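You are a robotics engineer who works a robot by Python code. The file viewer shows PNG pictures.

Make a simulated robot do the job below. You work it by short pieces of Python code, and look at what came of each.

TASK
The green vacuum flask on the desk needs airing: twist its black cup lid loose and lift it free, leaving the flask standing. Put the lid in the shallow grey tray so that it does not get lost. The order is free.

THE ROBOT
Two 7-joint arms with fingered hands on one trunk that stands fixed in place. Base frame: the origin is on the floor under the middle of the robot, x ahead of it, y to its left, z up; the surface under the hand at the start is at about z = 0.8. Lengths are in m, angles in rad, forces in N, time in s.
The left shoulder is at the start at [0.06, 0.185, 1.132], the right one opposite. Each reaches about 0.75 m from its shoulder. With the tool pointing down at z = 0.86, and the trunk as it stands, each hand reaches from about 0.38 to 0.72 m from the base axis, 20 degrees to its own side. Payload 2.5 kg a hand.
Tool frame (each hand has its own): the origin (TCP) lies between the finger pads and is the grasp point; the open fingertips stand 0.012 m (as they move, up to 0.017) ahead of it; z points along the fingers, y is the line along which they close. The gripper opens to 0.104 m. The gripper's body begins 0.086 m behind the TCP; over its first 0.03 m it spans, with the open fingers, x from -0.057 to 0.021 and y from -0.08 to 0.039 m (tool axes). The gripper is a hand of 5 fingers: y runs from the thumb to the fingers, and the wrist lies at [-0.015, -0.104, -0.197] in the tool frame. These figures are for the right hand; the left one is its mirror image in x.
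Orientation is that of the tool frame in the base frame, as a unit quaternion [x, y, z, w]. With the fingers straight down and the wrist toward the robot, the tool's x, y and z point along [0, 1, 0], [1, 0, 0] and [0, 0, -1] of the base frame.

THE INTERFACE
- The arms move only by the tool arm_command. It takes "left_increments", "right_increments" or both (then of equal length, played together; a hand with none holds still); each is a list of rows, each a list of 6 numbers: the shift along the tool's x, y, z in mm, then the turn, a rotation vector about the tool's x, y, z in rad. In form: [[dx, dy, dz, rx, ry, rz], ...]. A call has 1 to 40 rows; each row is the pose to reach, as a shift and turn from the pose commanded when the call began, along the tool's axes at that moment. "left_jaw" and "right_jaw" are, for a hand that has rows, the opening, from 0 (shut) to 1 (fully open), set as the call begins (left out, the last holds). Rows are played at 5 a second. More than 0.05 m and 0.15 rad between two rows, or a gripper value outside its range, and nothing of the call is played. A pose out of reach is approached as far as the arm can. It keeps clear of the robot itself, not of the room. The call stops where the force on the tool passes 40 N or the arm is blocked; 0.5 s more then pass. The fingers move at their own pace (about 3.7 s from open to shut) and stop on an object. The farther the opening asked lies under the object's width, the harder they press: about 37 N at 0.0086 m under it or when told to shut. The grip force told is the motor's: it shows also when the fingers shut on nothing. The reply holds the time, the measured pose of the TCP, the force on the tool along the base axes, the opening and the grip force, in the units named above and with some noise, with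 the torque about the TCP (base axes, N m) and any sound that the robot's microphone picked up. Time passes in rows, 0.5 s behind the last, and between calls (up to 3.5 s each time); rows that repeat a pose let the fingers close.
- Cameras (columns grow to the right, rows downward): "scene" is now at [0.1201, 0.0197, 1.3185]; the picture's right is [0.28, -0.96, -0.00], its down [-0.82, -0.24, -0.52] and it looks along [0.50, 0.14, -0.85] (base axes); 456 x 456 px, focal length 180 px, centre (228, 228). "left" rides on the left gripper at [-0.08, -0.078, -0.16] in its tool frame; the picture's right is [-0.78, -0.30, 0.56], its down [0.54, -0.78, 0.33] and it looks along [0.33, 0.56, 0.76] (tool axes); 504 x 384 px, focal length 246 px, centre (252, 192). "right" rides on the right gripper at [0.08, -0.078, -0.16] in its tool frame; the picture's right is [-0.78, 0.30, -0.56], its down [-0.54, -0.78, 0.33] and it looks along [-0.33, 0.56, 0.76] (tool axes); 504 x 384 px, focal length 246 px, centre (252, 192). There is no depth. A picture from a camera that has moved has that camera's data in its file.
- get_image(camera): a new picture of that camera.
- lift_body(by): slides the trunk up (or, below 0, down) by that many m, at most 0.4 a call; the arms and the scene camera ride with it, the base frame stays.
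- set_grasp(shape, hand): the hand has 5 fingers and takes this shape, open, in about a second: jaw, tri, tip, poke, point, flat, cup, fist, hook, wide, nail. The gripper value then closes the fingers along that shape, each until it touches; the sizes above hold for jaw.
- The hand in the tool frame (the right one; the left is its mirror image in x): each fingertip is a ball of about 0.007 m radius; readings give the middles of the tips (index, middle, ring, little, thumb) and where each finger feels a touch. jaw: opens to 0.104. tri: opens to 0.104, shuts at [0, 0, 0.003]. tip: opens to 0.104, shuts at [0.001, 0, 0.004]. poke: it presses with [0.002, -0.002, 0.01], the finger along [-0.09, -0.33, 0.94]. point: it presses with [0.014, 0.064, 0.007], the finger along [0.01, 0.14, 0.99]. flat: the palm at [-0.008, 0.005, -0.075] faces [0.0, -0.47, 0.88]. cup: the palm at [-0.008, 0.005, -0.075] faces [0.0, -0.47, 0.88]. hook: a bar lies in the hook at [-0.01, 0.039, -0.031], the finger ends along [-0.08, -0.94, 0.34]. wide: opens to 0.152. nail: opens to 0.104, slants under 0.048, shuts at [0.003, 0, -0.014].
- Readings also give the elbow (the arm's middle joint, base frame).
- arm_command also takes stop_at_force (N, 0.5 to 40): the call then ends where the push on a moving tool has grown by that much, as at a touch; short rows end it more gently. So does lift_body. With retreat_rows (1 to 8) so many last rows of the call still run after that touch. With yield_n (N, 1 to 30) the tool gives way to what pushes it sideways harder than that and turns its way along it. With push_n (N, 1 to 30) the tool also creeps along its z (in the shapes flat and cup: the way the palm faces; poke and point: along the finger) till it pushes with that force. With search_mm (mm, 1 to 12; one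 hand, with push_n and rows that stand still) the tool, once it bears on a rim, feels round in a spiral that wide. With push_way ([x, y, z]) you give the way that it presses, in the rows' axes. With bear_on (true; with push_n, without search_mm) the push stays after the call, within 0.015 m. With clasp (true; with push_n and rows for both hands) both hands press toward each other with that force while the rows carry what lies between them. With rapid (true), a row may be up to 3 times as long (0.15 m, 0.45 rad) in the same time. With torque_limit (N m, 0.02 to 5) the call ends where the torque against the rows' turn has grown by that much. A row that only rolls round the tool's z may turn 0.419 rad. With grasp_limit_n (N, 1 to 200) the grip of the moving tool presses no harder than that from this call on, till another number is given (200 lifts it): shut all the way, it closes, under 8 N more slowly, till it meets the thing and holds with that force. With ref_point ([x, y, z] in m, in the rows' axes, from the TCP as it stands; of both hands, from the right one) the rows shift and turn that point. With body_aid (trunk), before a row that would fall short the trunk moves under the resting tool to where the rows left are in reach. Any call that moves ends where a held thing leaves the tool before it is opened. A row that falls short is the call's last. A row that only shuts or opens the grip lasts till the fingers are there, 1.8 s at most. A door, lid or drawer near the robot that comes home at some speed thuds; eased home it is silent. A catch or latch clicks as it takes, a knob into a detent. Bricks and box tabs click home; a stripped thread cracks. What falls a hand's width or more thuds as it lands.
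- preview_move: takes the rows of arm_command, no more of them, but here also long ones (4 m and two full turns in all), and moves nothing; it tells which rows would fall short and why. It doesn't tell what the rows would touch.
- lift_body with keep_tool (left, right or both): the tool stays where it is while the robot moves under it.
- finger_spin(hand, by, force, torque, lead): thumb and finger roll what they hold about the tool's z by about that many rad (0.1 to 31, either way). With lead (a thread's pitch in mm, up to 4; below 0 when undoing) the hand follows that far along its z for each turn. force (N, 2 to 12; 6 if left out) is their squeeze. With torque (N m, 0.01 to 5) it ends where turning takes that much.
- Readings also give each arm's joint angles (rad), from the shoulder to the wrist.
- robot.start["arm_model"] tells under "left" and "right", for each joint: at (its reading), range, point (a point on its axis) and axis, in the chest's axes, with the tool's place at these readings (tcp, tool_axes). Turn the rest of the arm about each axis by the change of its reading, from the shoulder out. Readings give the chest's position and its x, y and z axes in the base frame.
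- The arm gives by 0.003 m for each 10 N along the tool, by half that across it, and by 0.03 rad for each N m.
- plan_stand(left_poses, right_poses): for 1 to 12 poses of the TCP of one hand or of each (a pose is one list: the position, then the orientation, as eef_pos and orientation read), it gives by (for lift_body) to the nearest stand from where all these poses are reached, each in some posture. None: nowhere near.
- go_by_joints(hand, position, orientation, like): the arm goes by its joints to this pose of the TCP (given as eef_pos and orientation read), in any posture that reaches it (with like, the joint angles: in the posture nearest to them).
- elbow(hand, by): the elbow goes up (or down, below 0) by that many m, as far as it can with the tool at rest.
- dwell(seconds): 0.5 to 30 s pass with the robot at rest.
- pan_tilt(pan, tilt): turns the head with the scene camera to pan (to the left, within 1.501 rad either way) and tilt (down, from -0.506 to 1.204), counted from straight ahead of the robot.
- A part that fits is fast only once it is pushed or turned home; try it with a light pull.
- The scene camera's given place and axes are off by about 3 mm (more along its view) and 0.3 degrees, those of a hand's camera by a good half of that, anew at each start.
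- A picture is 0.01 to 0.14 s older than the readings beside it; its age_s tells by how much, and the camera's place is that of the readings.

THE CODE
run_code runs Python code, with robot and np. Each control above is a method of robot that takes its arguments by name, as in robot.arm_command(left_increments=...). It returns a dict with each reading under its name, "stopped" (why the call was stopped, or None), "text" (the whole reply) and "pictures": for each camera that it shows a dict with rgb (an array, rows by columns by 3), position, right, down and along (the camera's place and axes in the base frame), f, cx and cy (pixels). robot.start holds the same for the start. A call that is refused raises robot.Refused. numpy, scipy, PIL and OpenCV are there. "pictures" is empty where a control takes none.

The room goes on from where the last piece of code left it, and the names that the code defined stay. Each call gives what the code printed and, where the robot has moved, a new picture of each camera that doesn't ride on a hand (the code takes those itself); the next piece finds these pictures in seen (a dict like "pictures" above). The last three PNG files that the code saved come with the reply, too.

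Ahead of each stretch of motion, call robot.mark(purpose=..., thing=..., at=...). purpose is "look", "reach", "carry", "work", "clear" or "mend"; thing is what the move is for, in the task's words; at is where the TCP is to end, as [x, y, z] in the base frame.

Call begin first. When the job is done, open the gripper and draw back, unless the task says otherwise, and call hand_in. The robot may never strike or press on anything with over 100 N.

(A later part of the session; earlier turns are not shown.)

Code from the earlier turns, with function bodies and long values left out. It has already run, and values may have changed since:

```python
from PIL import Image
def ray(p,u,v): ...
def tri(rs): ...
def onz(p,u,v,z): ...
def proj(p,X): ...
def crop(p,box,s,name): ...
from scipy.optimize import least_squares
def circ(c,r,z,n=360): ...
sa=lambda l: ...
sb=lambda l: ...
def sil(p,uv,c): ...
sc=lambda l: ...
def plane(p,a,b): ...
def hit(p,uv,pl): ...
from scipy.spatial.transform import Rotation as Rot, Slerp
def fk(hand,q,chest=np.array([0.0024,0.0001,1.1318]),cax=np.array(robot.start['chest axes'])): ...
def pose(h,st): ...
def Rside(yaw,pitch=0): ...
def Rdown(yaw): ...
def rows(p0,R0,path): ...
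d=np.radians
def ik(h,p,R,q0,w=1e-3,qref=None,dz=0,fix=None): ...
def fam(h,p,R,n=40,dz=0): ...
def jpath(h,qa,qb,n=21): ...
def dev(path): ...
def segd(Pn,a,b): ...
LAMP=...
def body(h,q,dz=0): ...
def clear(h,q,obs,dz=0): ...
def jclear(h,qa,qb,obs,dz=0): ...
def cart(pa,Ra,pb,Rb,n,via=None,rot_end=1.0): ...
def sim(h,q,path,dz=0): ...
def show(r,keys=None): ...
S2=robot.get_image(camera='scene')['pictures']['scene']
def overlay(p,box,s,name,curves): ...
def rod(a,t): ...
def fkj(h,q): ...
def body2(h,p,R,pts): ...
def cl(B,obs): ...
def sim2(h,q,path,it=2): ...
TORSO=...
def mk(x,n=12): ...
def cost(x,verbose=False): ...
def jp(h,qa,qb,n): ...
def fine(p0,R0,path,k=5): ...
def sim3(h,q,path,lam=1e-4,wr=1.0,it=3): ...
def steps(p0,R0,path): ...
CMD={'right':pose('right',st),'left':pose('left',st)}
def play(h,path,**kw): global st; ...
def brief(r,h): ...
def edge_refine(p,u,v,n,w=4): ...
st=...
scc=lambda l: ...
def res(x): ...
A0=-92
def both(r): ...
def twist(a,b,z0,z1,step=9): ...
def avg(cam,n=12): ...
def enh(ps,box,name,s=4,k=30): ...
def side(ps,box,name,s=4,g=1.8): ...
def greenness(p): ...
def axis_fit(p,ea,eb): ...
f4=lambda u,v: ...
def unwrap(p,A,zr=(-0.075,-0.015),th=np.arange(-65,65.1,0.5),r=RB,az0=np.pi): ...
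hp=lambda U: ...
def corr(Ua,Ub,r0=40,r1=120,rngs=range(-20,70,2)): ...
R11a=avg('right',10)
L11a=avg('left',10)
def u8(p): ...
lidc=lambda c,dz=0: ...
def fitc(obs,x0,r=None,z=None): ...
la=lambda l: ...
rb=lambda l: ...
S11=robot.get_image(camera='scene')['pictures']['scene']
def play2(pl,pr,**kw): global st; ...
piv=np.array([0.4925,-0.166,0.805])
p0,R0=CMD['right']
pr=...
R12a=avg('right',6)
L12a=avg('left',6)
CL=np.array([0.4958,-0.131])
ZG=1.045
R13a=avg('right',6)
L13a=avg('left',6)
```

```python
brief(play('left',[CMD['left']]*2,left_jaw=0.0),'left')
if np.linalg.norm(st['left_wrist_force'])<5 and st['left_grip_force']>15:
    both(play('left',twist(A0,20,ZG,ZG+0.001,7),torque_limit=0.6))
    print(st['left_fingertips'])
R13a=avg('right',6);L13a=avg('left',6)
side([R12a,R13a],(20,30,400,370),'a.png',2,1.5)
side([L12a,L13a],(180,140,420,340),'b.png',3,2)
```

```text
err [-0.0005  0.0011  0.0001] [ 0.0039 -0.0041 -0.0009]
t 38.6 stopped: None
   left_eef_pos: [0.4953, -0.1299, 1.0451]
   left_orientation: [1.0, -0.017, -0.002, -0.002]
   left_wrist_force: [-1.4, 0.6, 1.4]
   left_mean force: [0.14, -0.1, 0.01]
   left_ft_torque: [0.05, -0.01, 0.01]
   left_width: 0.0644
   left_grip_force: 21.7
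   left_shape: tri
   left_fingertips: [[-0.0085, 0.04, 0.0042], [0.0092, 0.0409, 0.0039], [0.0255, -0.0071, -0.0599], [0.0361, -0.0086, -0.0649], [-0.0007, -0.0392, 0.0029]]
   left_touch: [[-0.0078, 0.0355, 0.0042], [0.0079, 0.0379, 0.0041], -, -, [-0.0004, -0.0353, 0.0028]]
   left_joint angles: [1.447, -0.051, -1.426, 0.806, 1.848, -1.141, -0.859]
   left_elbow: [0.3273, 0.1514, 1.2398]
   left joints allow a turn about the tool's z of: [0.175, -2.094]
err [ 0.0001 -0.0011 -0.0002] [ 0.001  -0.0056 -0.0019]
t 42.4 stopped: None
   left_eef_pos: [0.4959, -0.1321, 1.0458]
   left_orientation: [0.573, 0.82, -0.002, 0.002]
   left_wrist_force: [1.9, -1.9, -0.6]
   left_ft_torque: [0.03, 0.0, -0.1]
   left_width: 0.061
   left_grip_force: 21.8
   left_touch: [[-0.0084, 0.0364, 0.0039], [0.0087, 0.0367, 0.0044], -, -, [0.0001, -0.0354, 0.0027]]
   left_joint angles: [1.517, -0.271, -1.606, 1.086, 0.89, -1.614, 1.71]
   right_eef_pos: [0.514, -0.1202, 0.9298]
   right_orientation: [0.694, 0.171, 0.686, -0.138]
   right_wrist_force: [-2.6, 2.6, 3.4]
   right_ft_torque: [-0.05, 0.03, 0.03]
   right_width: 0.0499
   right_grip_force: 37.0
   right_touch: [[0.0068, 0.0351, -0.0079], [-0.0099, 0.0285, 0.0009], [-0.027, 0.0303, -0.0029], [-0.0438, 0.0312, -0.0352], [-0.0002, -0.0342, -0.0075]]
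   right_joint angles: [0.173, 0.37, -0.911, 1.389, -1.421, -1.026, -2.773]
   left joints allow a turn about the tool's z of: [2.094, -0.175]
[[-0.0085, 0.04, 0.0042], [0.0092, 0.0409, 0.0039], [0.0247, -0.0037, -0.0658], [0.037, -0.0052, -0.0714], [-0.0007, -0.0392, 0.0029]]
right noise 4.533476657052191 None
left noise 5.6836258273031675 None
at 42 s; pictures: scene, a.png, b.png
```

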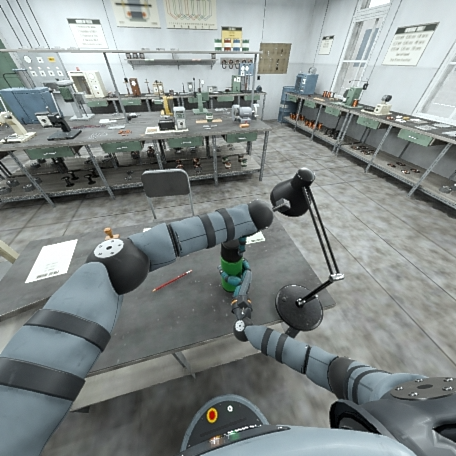

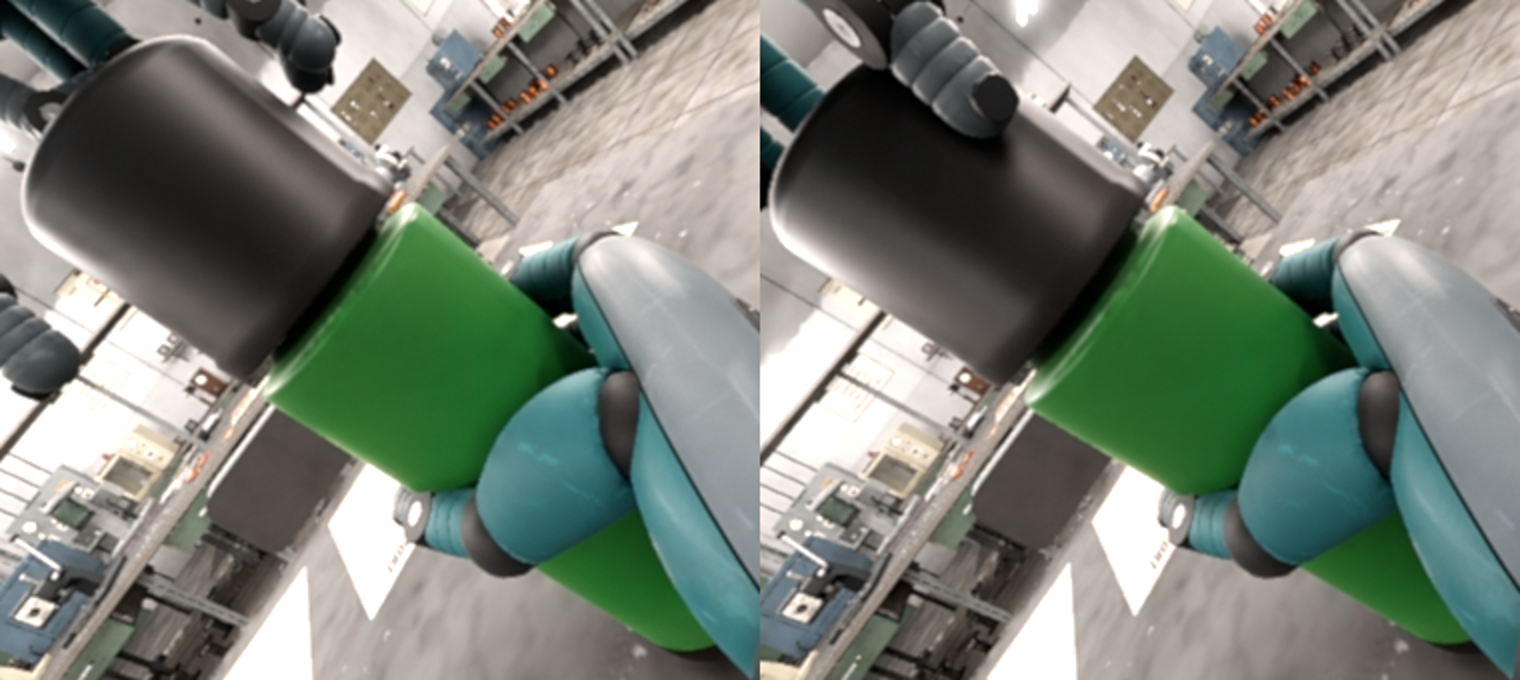

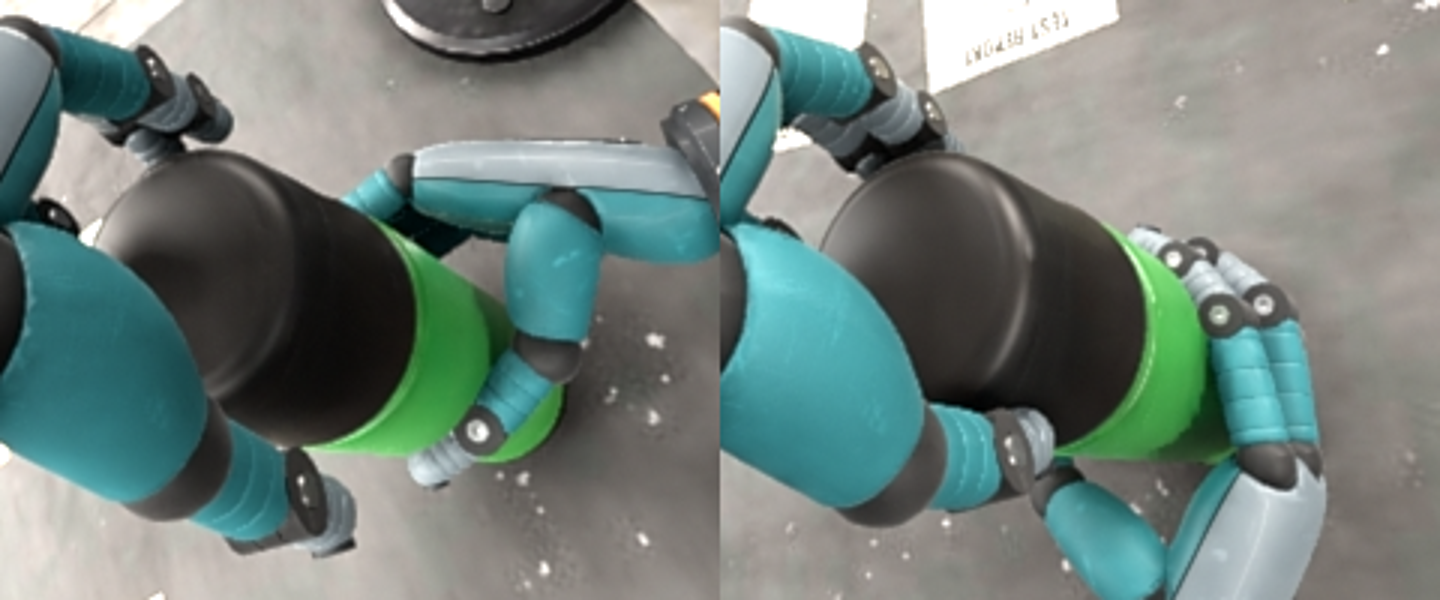

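```python
CA=np.array([0.4958,-0.131]);CB=np.array([0.4966,-0.1319]);A0=-94;A1=22
def tw(a,b,ca,cb,z0,z1,step):
    n=int(np.ceil(abs(b-a)/step));return [(np.r_[ca+(cb-ca)*t,z0+(z1-z0)*t],Rdown(d(a+(b-a)*t))) for t in np.linspace(0,1,n+1)[1:]]
def line(r):
    print('t',r['time_s'],r['stopped'],'pos',r['left_eef_pos'],'F',r['left_wrist_force'],r.get('left_mean force'),'T',r['left_ft_torque'],'w',r['left_width'],r['left_grip_force'],'touch',r.get('left_touch'),'| R',r['right_wrist_force'],r['right_ft_torque'],[l for l in r['text'].split('\n') if 'sound' in l or 'hear' in l])
def stroke(zg):
    p,R=CMD['left'];y=R.apply([0,1,0]);a=np.degrees(np.arctan2(y[1],y[0]))
    robot.mark(purpose="work",thing="black cup lid",at=[*CB.tolist(),zg+0.0035])
    line(play('left',[CMD['left']],left_jaw=0.85))
    assert st['left_width']>0.08
    line(play('left',tw(a,A0,p[:2],CA,p[2],zg,17)))
    assert st['stopped'] is None
    line(play('left',[CMD['left']],left_jaw=0.0))
    assert st['left_grip_force']>15 and np.linalg.norm(st['left_wrist_force'])<6
    path=tw(A0,A1,CA,CB,zg,zg+0.0012,8)
    for k in (1,2,3):path[-k]=(path[-k][0]+[0,0,0.0025*(4-k)/3],path[-k][1])
    line(play('left',path,torque_limit=0.6))
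ZG=1.046
stroke(ZG)
R14a=avg('right',4)
side([R13a,R14a],(20,30,400,370),'a.png',2,1.5)
```

```text
err [-0.001   0.0004  0.0005] [ 0.0016 -0.0011  0.0009]
t 43.9 None pos [0.4948, -0.1306, 1.0465] F [-0.2, 0.2, -0.4] [0.86, -1.07, -0.84] T [-0.01, 0.01, 0.02] w 0.0899 0.1 touch None | R [-0.5, 2.4, 2.7] [-0.01, 0.04, -0.02] []
err [ 0.0001 -0.0013 -0.0006] [0.     0.     0.0022]
t 45.9 None pos [0.4959, -0.1323, 1.0454] F [0.4, -1.0, 0.5] None T [-0.02, 0.0, -0.01] w 0.0896 0.1 touch None | R [0.1, 0.1, 1.0] [-0.18, -0.08, -0.04] []
err [ 0.0006 -0.0008 -0.0007] [ 0.0061  0.0038 -0.0018]
t 48.4 None pos [0.4964, -0.1318, 1.0453] F [0.6, -1.1, -0.2] [0.26, -0.4, -0.01] T [-0.04, -0.05, -0.01] w 0.0635 21.7 touch [[-0.0076, 0.0347, 0.0043], [0.0061, 0.0358, 0.0039], None, None, [0.0007, -0.0371, 0.003]] | R [-0.9, 0.5, 2.4] [-0.19, -0.03, -0.03] []
err [-0.0002  0.0007 -0.002 ] [-0.0028 -0.0005  0.0014]
t 51.9 None pos [0.4964, -0.1312, 1.0477] F [1.8, -1.2, -3.9] None T [0.04, -0.05, -0.06] w 0.0638 21.7 touch [[-0.0084, 0.0348, 0.004], [0.0066, 0.0368, 0.004], None, None, [-0.0006, -0.0357, 0.0032]] | R [-2.7, 1.0, 3.3] [-0.11, -0.12, 0.05] []
right noise 2.66753159178132 None
at 52 s; pictures: scene, a.png
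```

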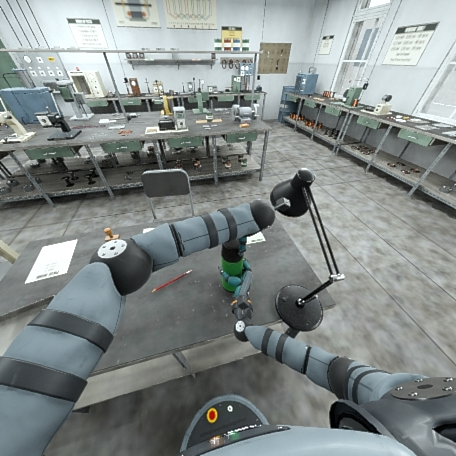

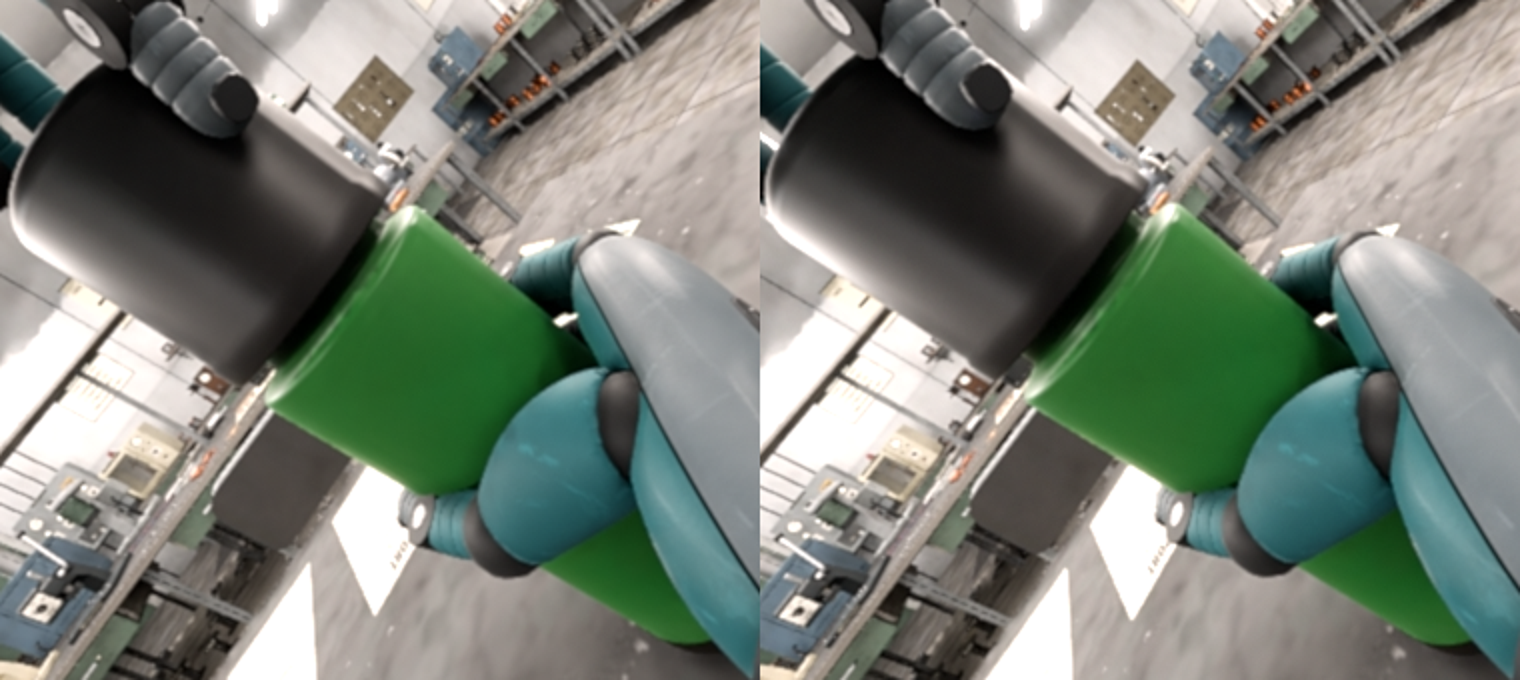

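```python
CA=np.array([0.4962,-0.131]);CB=np.array([0.4972,-0.1323])
ZG=1.0475
stroke(ZG)
R15a=avg('right',4)
side([R14a,R15a],(20,30,400,370),'a.png',2,1.5)
```

```text
err [-0.001   0.0015 -0.003 ] [ 0.0005 -0.0028  0.0014]
t 54.4 None pos [0.4956, -0.1304, 1.0467] F [-0.3, -0.5, 0.8] [0.6, -0.1, -0.38] T [-0.01, 0.02, -0.02] w 0.0895 0.1 touch None | R [0.3, 0.1, 2.6] [-0.04, 0.02, 0.0] []
err [-0.0001 -0.0005  0.    ] [ 0.0021  0.0019 -0.0018]
t 56.3 None pos [0.4961, -0.1315, 1.0475] F [0.2, -0.5, -0.6] None T [0.01, 0.01, 0.0] w 0.0895 0.0 touch None | R [1.0, -1.1, 3.0] [-0.08, -0.02, 0.07] []
err [-0.0003 -0.0004 -0.0005] [ 0.004  -0.0001 -0.0018]
t 58.4 None pos [0.4959, -0.1314, 1.047] F [-0.3, 0.0, 0.5] [-0.01, -0.2, -0.04] T [-0.02, 0.0, 0.01] w 0.0625 22.3 touch [[-0.0077, 0.0372, 0.0032], [0.0079, 0.0366, 0.0044], None, None, [0.0002, -0.0349, 0.0025]] | R [-1.5, -0.7, 2.6] [0.0, 0.05, -0.01] []
err [ 0.0006 -0.0002  0.0009] [ 0.0056  0.0011 -0.0031]
t 61.8 None pos [0.4978, -0.1325, 1.0521] F [0.3, 0.3, -0.3] None T [0.01, 0.03, -0.02] w 0.0617 21.7 touch [[-0.0081, 0.0357, 0.0042], [0.0077, 0.0357, 0.0032], None, None, [-0.0009, -0.0351, 0.003]] | R [0.1, 0.8, 3.9] [-0.09, 0.0, 0.03] []
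right noise 4.037161678888213 None
at 62 s; pictures: scene, a.png
```

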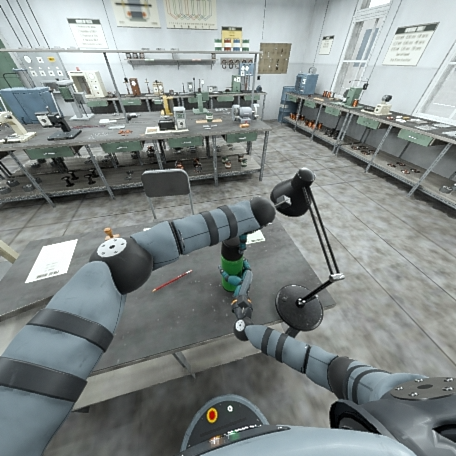

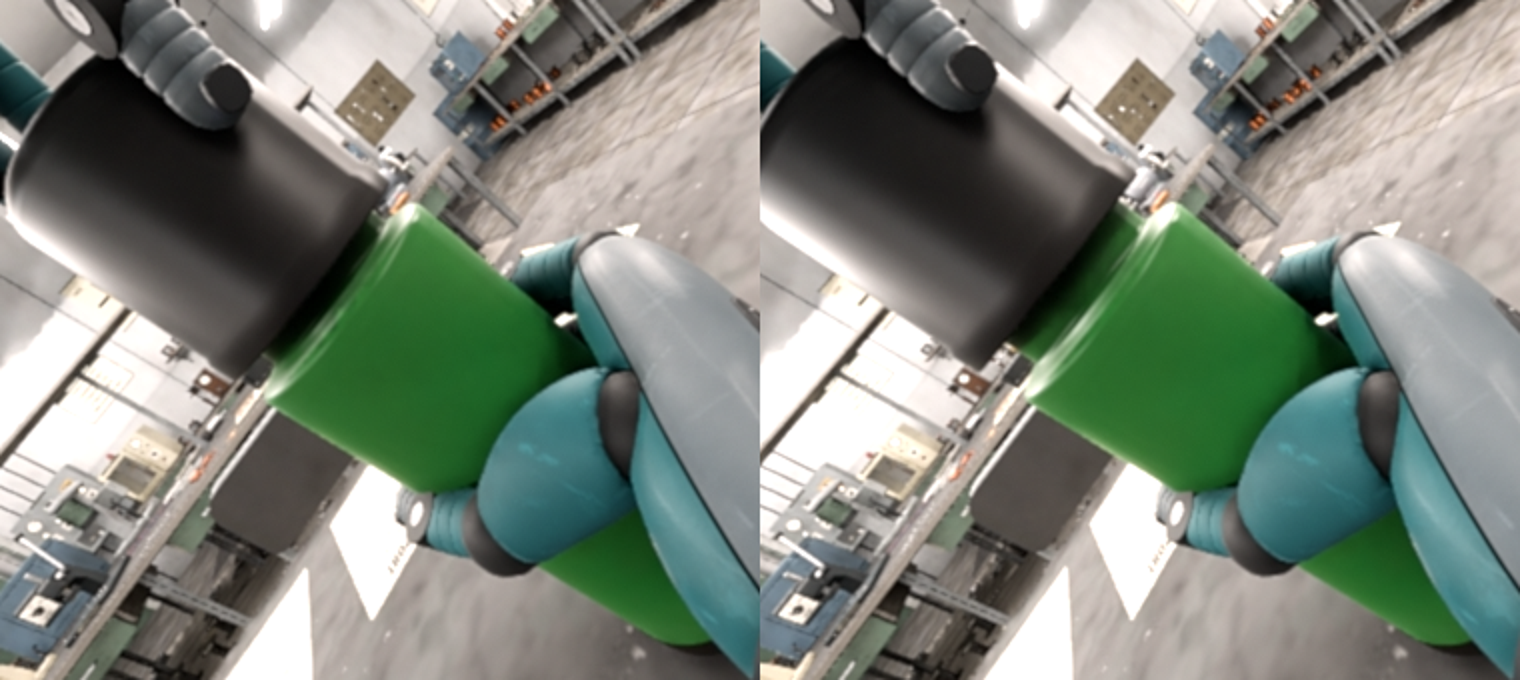

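```python
p,R=CMD['left'];pt=p+[0,0,0.07]
robot.mark(purpose="carry",thing="black cup lid",at=pt.tolist())
path=cart(p,R,pt,R,7)
t=robot.preview_move(left_increments=rows(p,R,path))['text'];print(t)
if t.startswith('every'):
    both(play('left',path,stop_at_force=6))
R16=robot.get_image(camera='right')['pictures']['right'];L16=robot.get_image(camera='left')['pictures']['left']
crop(R16,(0,0,504,384),2,'a.png');crop(L16,(0,0,504,384),2,'b.png')
```

```text
every row is in reach
left fingertips at the last pose, as now bent (base frame): [[0.538, -0.126, 1.117], [0.532, -0.109, 1.117], [0.484, -0.111, 1.187], [0.479, -0.1, 1.191], [0.461, -0.149, 1.118]]
err [ 0.0001 -0.0005  0.0009] [0.0039 0.0022 0.0042]
t 65.0 stopped: None
   left_eef_pos: [0.4973, -0.1328, 1.1221]
   left_orientation: [0.561, 0.828, -0.001, -0.002]
   left_wrist_force: [0.8, 0.7, -0.6]
   left_ft_torque: [-0.01, -0.02, 0.0]
   left_width: 0.0607
   left_grip_force: 21.9
   left_touch: [[-0.0081, 0.0356, 0.0042], [0.0087, 0.0361, 0.0045], -, -, [0.0009, -0.0344, 0.0032]]
   left_joint angles: [1.691, -0.302, -1.532, 1.018, 1.023, -1.702, 1.641]
   right_eef_pos: [0.5158, -0.1224, 0.9303]
   right_orientation: [0.694, 0.172, 0.687, -0.134]
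   right_wrist_force: [1.0, -0.2, 3.5]
   right_ft_torque: [-0.08, 0.0, 0.04]
   right_width: 0.0503
   right_grip_force: 36.9
   right_touch: [[0.0079, 0.0346, -0.0084], [-0.0103, 0.0291, 0.0012], [-0.0266, 0.0308, -0.0031], [-0.0435, 0.0311, -0.0348], [0.0008, -0.0329, -0.0073]]
   right_joint angles: [0.176, 0.368, -0.911, 1.375, -1.428, -1.028, -2.768]
   left joints allow a turn about the tool's z of: [2.094, 0.0]
at 65 s; pictures: scene, a.png, b.png
```

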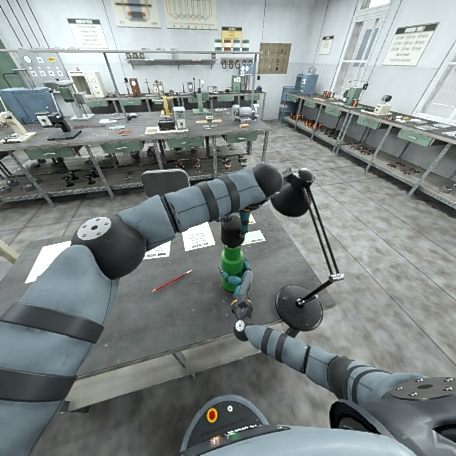

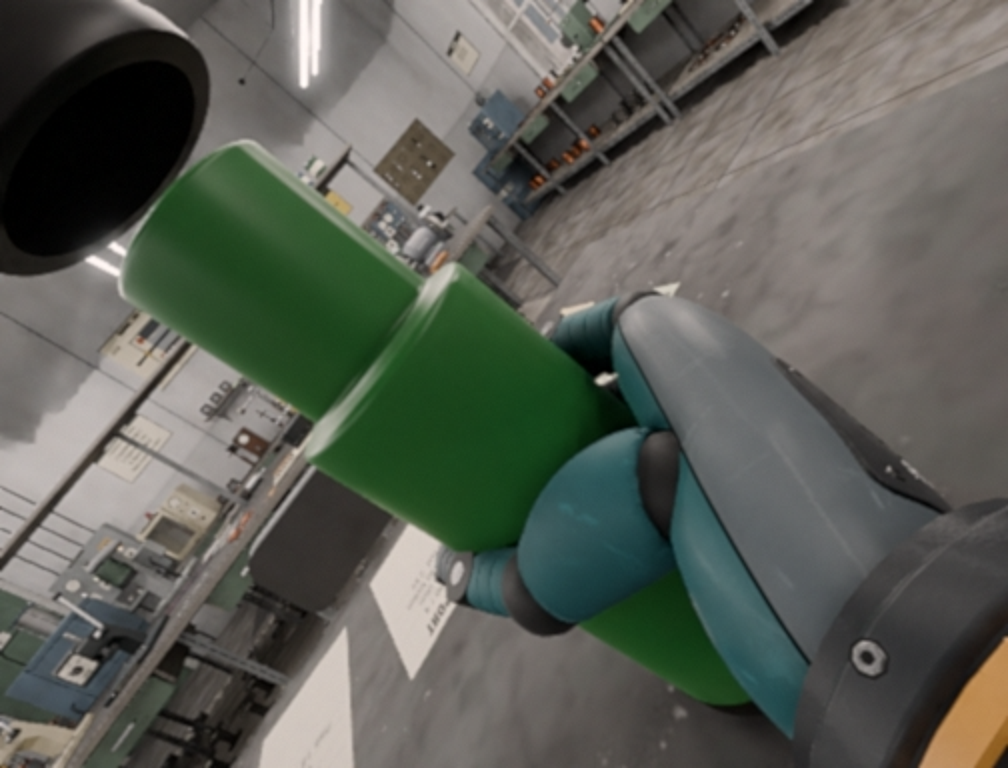

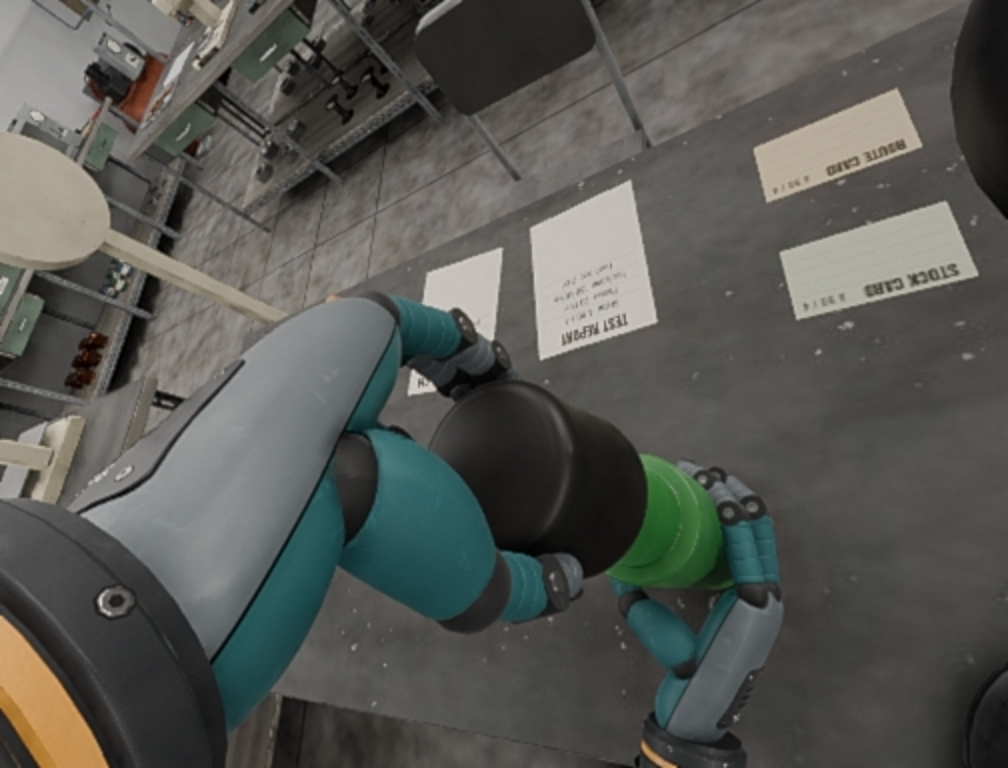

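```python
print(fitc([(R16,np.array([(210,85),(190,40),(150,25),(90,45),(30,100),(195,150),(130,225),(70,265),(25,275)])/2)],[0.497,-0.133,1.079],0.037))
p,R=CMD['left']
def carry(T,yaw,zt,n=22):
    pe=np.r_[T,zt];c1=p+[0.0,0.25,0.0];c2=pe+[0.01,-0.04,0.2];out=[]
    ts=np.linspace(0,1,400);X=np.array([(1-t)**3*p+3*t*(1-t)**2*c1+3*t*t*(1-t)*c2+t**3*pe for t in ts]);s=np.r_[0,np.cumsum(np.linalg.norm(np.diff(X,axis=0),axis=1))];s/=s[-1]
    v=np.minimum(1,np.minimum(np.arange(1,n+1),np.arange(n,0,-1))/3.5);u=np.cumsum(v)/v.sum()
    return [(np.array([np.interp(k,s,X[:,i]) for i in range(3)]),Rdown(d(A1+(yaw-A1)*k))) for k in u]
for T in [(0.467,0.60),(0.462,0.585),(0.458,0.572)]:
    path=carry(T,45,0.88);print(T,steps(p,R,path),robot.preview_move(left_increments=rows(p,R,path+[(np.r_[T,0.842],path[-1][1])]))['text'].split('\n')[0])
    o=sim3('left',np.array(st['left_joint angles']),fine(p,R,path+[(np.r_[T,0.845],path[-1][1])],3));print(o[-1][0],o[-1][3][3])
for a_,_ in path:print(a_.round(3),end=' ')
```

```text
(array([ 0.4946, -0.132 ,  1.077 ]), np.float64(1.5903537497715652))
(0.467, 0.6) [np.float64(0.0419221412691096), 0.02066161835081547] left hand would fall short: row 23 (row 23: the arm is stretched; short by 0.007 m and 0.0 rad; the last pose is in reach with the trunk moved by -0.15 m; with body_aid the robot looks for a place from which the rows are in reach)
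[ 0.9331  0.8534 -1.5103  0.2527  1.7825 -0.4307  0.1807] [0.2207 0.3757 1.1588]
(0.462, 0.585) [np.float64(0.04122287328289668), 0.02066161835081547] every row is in reach
[ 0.9911  1.0032 -1.7172  0.5992  1.4871 -0.3764  0.6719] [0.1991 0.4024 1.1813]
(0.458, 0.572) [np.float64(0.0406195529229005), 0.02066161835081547] every row is in reach
[ 1.0308  1.0617 -1.7877  0.7581  1.2718 -0.3798  0.9404] [0.1905 0.4116 1.1923]
[ 0.497 -0.121  1.121] [ 0.497 -0.097  1.121] [ 0.497 -0.063  1.12 ] [ 0.496 -0.022  1.119] [0.495 0.018 1.116] [0.493 0.059 1.113] [0.492 0.099 1.109] [0.49  0.14  1.105] [0.488 0.18  1.099] [0.486 0.22  1.093] [0.484 0.26  1.085] [0.481 0.299 1.075] [0.479 0.338 1.065] [0.476 0.377 1.052] [0.474 0.414 1.037] [0.471 0.451 1.02 ] [0.468 0.485 0.999] [0.465 0.517 0.973] [0.462 0.544 0.943] [0.46  0.561 0.913] [0.459 0.569 0.891] [0.458 0.572 0.88 ]
at 65 s; pictures: scene
```

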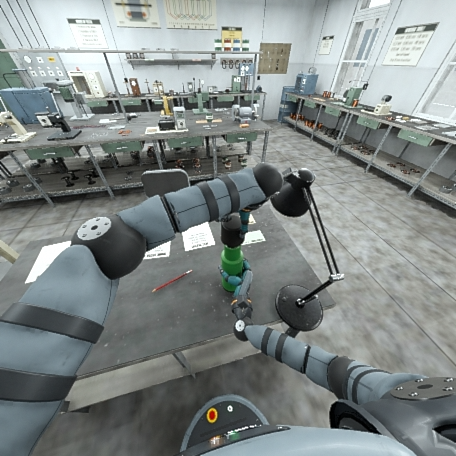

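```python
T=np.array([0.461,0.582]);path=carry(T,45,0.875)
robot.mark(purpose="carry",thing="black cup lid",at=[*T.tolist(),0.853])
both(play2(path,[CMD['right']]*len(path),right_jaw=1.0))
R17=robot.get_image(camera='right')['pictures']['right'];L17=robot.get_image(camera='left')['pictures']['left']
crop(R17,(0,0,504,384),2,'a.png')
TR=np.array([[0.5955,0.518,0.84],[0.529,0.759,0.84],[0.344,0.709,0.84],[0.41,0.462,0.84],[0.5955,0.518,0.84]])
overlay(L17,(0,0,504,384),2,'b.png',[TR,circ(T,0.037,0.808)])
```

```text
left err [0.0003 0.0011 0.    ] [-0.0011  0.0026  0.0005]
right err [-0.     -0.0006  0.0021] [ 0.0001  0.0006 -0.0002]
t 70.5 stopped: None
   left_eef_pos: [0.4613, 0.5831, 0.875]
   left_orientation: [0.383, 0.924, 0.001, -0.001]
   left_wrist_force: [-0.6, 0.5, 0.0]
   left_ft_torque: [0.04, 0.01, 0.01]
   left_width: 0.0615
   left_grip_force: 22.1
   left_touch: [[-0.0074, 0.0361, 0.0048], [0.0079, 0.0356, 0.0045], -, -, [-0.0001, -0.0347, 0.0024]]
   left_joint angles: [1.107, 1.124, -1.759, 0.82, 1.272, -0.457, 0.878]
   right_eef_pos: [0.5158, -0.1218, 0.9298]
   right_orientation: [0.694, 0.172, 0.686, -0.134]
   right_wrist_force: [-0.7, 0.2, 0.0]
   right_ft_torque: [0.0, 0.0, 0.02]
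   right_width: 0.1015
   right_grip_force: 0.1
   right_joint angles: [0.176, 0.372, -0.908, 1.377, -1.424, -1.023, -2.765]
   left joints allow a turn about the tool's z of: [0.0, -0.698]
   right joints allow a turn about the tool's z of: [2.094, -1.571]
at 70 s; pictures: scene, a.png, b.png
```

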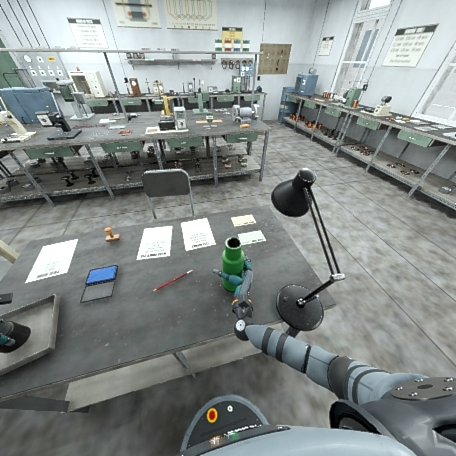

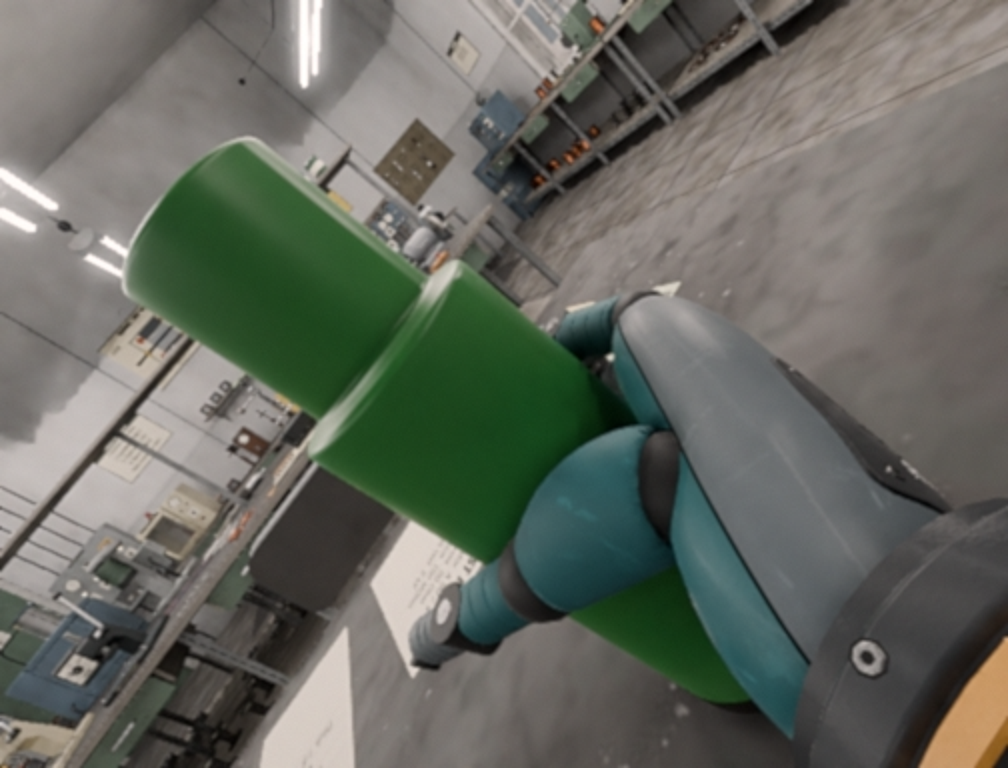

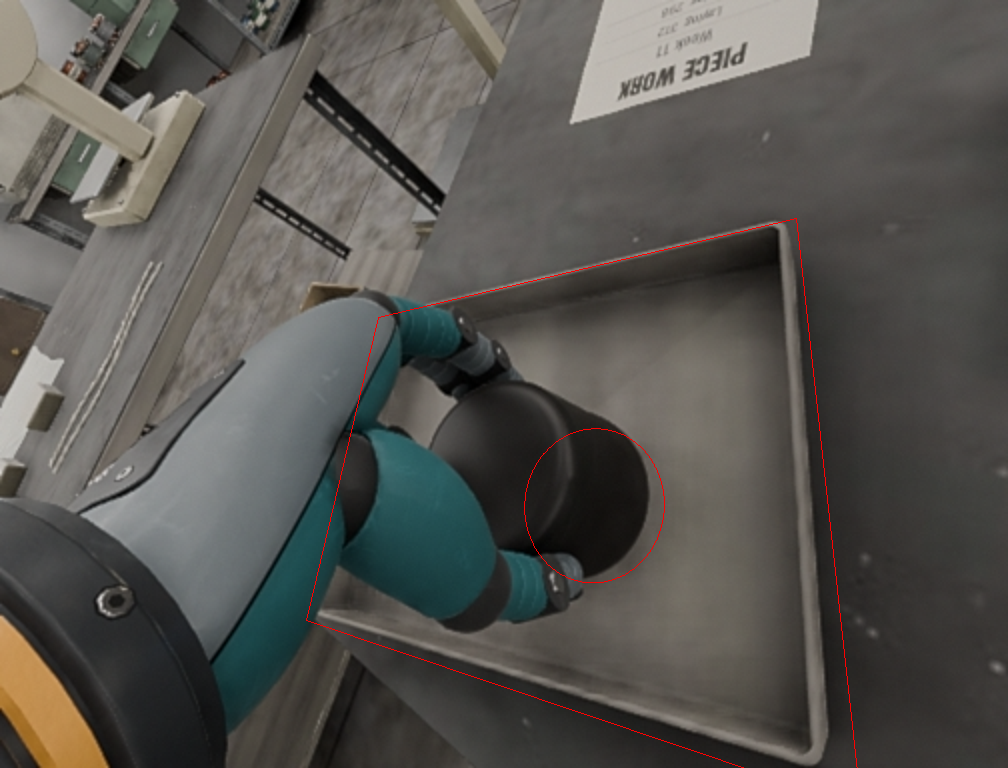

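```python
p,R=CMD['left'];path=cart(p,R,np.r_[T,0.842],R,11)
print(robot.preview_move(left_increments=rows(p,R,path))['text'].split('\n')[0])
brief(play('left',path,stop_at_force=3),'left')
L18=robot.get_image(camera='left')['pictures']['left'];crop(L18,(0,0,504,384),2,'a.png')
```

```text
every row is in reach
err [ 0.0019 -0.0006  0.0094] [-0.0003  0.0045 -0.0014]
t 73.0 stopped: stopped in row 10 (left hand): the force on the tool changed by as much as was asked; the commanded pose now lies on the row's line, as far along as the tool got
   left_eef_pos: [0.4629, 0.5814, 0.8514]
   left_orientation: [0.382, 0.924, 0.001, -0.002]
   left_wrist_force: [-0.4, 0.3, -0.8]
   left_ft_torque: [-0.02, 0.01, -0.01]
   left_width: 0.0615
   left_grip_force: 22.1
   left_shape: tri
   left_fingertips: [[-0.009, 0.0413, 0.004], [0.0076, 0.041, 0.0033], [0.0247, -0.0038, -0.0661], [0.0372, -0.0045, -0.0691], [-0.0011, -0.0405, 0.0029]]
   left_touch: [[-0.0088, 0.0361, 0.0044], [0.0076, 0.036, 0.0044], -, -, [0.0005, -0.0348, 0.0029]]
   left_joint angles: [1.025, 1.038, -1.728, 0.681, 1.367, -0.401, 0.792]
   left_elbow: [0.1917, 0.4077, 1.1868]
   left joints allow a turn about the tool's z of: [0.0, -0.698]
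   stopped in row 10 (left hand): the force on the tool changed by as much as was asked; the commanded pose now lies on the row's line, as far along as the tool got
at 73 s; pictures: scene, a.png
```

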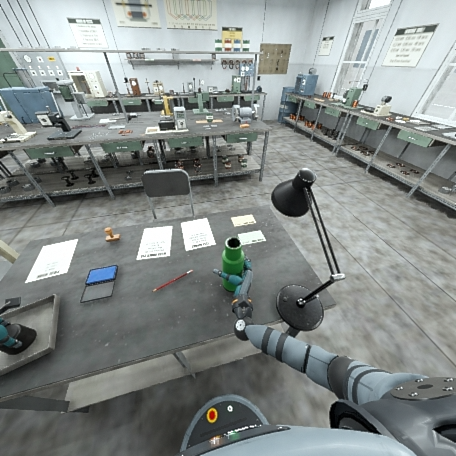

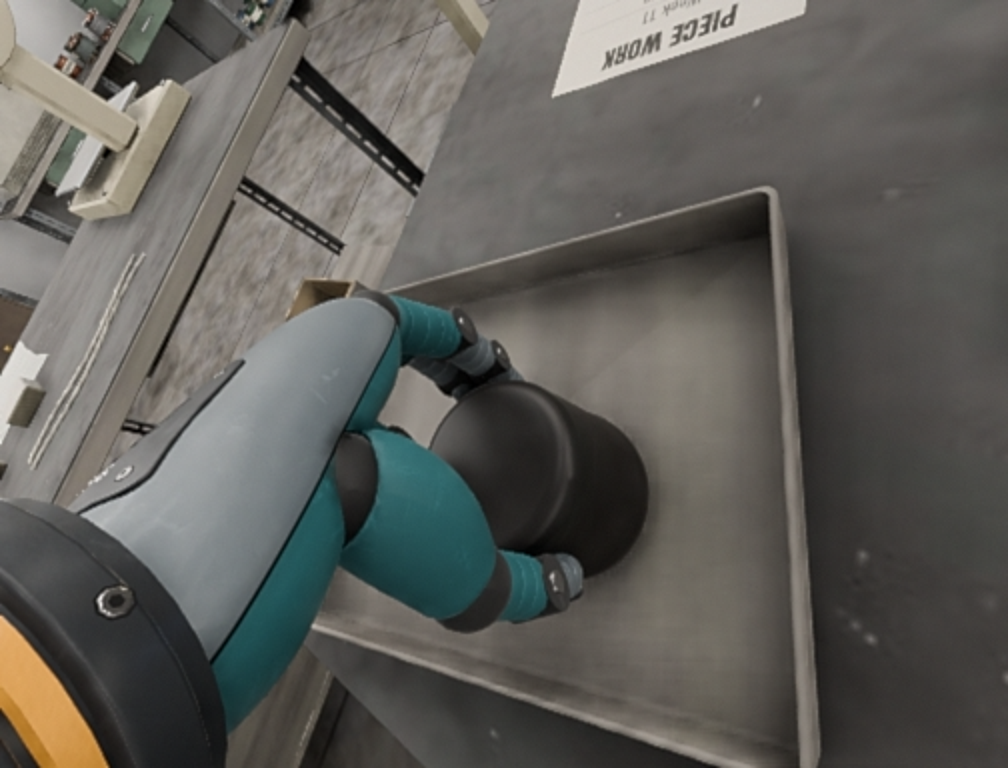

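```python
p,R=CMD['left'];pe=p+[-0.02,-0.03,0.14]
robot.mark(purpose="clear",thing="black cup lid and green vacuum flask",at=pe.tolist())
FLASK=[((0.4945,-0.131,0.8),(0.4945,-0.131,1.04),0.038)]
pr0,Rr0=CMD['right'];zr=Rr0.apply([0,0,1])
pr=cart(pr0,Rr0,pr0-0.12*zr+[0,0.008,0.0],Rr0,8,via=pr0-0.06*zr)
pl=cart(p,R,pe,R,8,via=p+[0,0,0.06])
o=sim3('right',np.array(st['right_joint angles']),pr);Bs=[body2('right',*k[1:]) for k in o]
c1=[round(float(cl(B,LAMP)),3) for B in Bs];print(c1,[round(float(cl(B,FLASK)),3) for B in Bs],[round(float(cl((B[0][6:],B[1][6:]),TORSO)),3) for B in Bs])
t=robot.preview_move(left_increments=rows(p,R,pl),right_increments=rows(pr0,Rr0,pr))['text'];print(t)
line(play('left',[CMD['left']],left_jaw=1.0))
if t.startswith('every') and min(c1)>0.03 and st['left_width']>0.085:
    both(play2(pl,pr))
R19=robot.get_image(camera='right')['pictures']['right'];L19=robot.get_image(camera='left')['pictures']['left'];S19=robot.get_image(camera='scene')['pictures']['scene']
crop(R19,(0,0,504,384),2,'a.png');crop(L19,(0,0,504,384),2,'b.png')
im=Image.fromarray(np.vstack([S2['rgb'][150:400,:380],S19['rgb'][150:400,:380]]));im.resize((im.width*3,im.height*3),Image.BICUBIC).save('c.png')
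```

```text
[0.109, 0.099, 0.089, 0.08, 0.073, 0.066, 0.06, 0.055] [-0.001, 0.012, 0.014, 0.02, 0.027, 0.036, 0.047, 0.058] [0.083, 0.08, 0.076, 0.071, 0.066, 0.06, 0.054, 0.045]
every row is in reach
left fingertips at the last pose, as now bent (base frame): [[0.475, 0.574, 0.986], [0.464, 0.587, 0.986], [0.42, 0.567, 1.056], [0.411, 0.575, 1.06], [0.413, 0.524, 0.987]]
right fingertips at the last pose, as now bent (base frame): [[0.434, -0.215, 0.941], [0.436, -0.217, 0.924], [0.432, -0.22, 0.907], [0.414, -0.226, 0.893], [0.383, -0.11, 0.929]]
err [-0.0022 -0.0001 -0.001 ] [-0.0008 -0.0018 -0.    ]
t 74.7 None pos [0.4607, 0.5813, 0.8504] F [-0.4, -0.5, -0.7] [0.11, 0.17, -0.11] T [0.01, 0.01, -0.01] w 0.103 0.0 touch None | R [0.4, 0.3, -0.7] [-0.02, -0.01, -0.03] []
left err [-0.0013  0.0016 -0.0014] [-0.0018  0.0008 -0.    ]
right err [ 0.0014 -0.0001  0.002 ] [ 0.0001  0.0006 -0.0002]
t 77.0 stopped: None
   left_eef_pos: [0.4416, 0.553, 0.99]
   left_orientation: [0.382, 0.924, 0.002, -0.002]
   left_wrist_force: [-0.1, -0.5, -0.1]
   left_ft_torque: [0.02, -0.01, 0.0]
   left_width: 0.103
   left_grip_force: 0.1
   left_joint angles: [1.335, 1.449, -1.614, 1.386, 1.035, -0.857, 0.998]
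   right_eef_pos: [0.4085, -0.164, 0.9325]
   right_orientation: [0.694, 0.172, 0.686, -0.134]
   right_wrist_force: [-0.1, 0.6, -0.8]
   right_ft_torque: [0.0, 0.03, -0.05]
   right_width: 0.1015
   right_grip_force: 0.1
   right_joint angles: [-0.129, 0.616, -0.916, 1.702, -1.51, -1.175, -2.712]
   left joints allow a turn about the tool's z of: [0.349, -1.396]
   right joints allow a turn about the tool's z of: [2.094, -1.571]
at 77 s; pictures: scene, a.png, b.png, c.png
```

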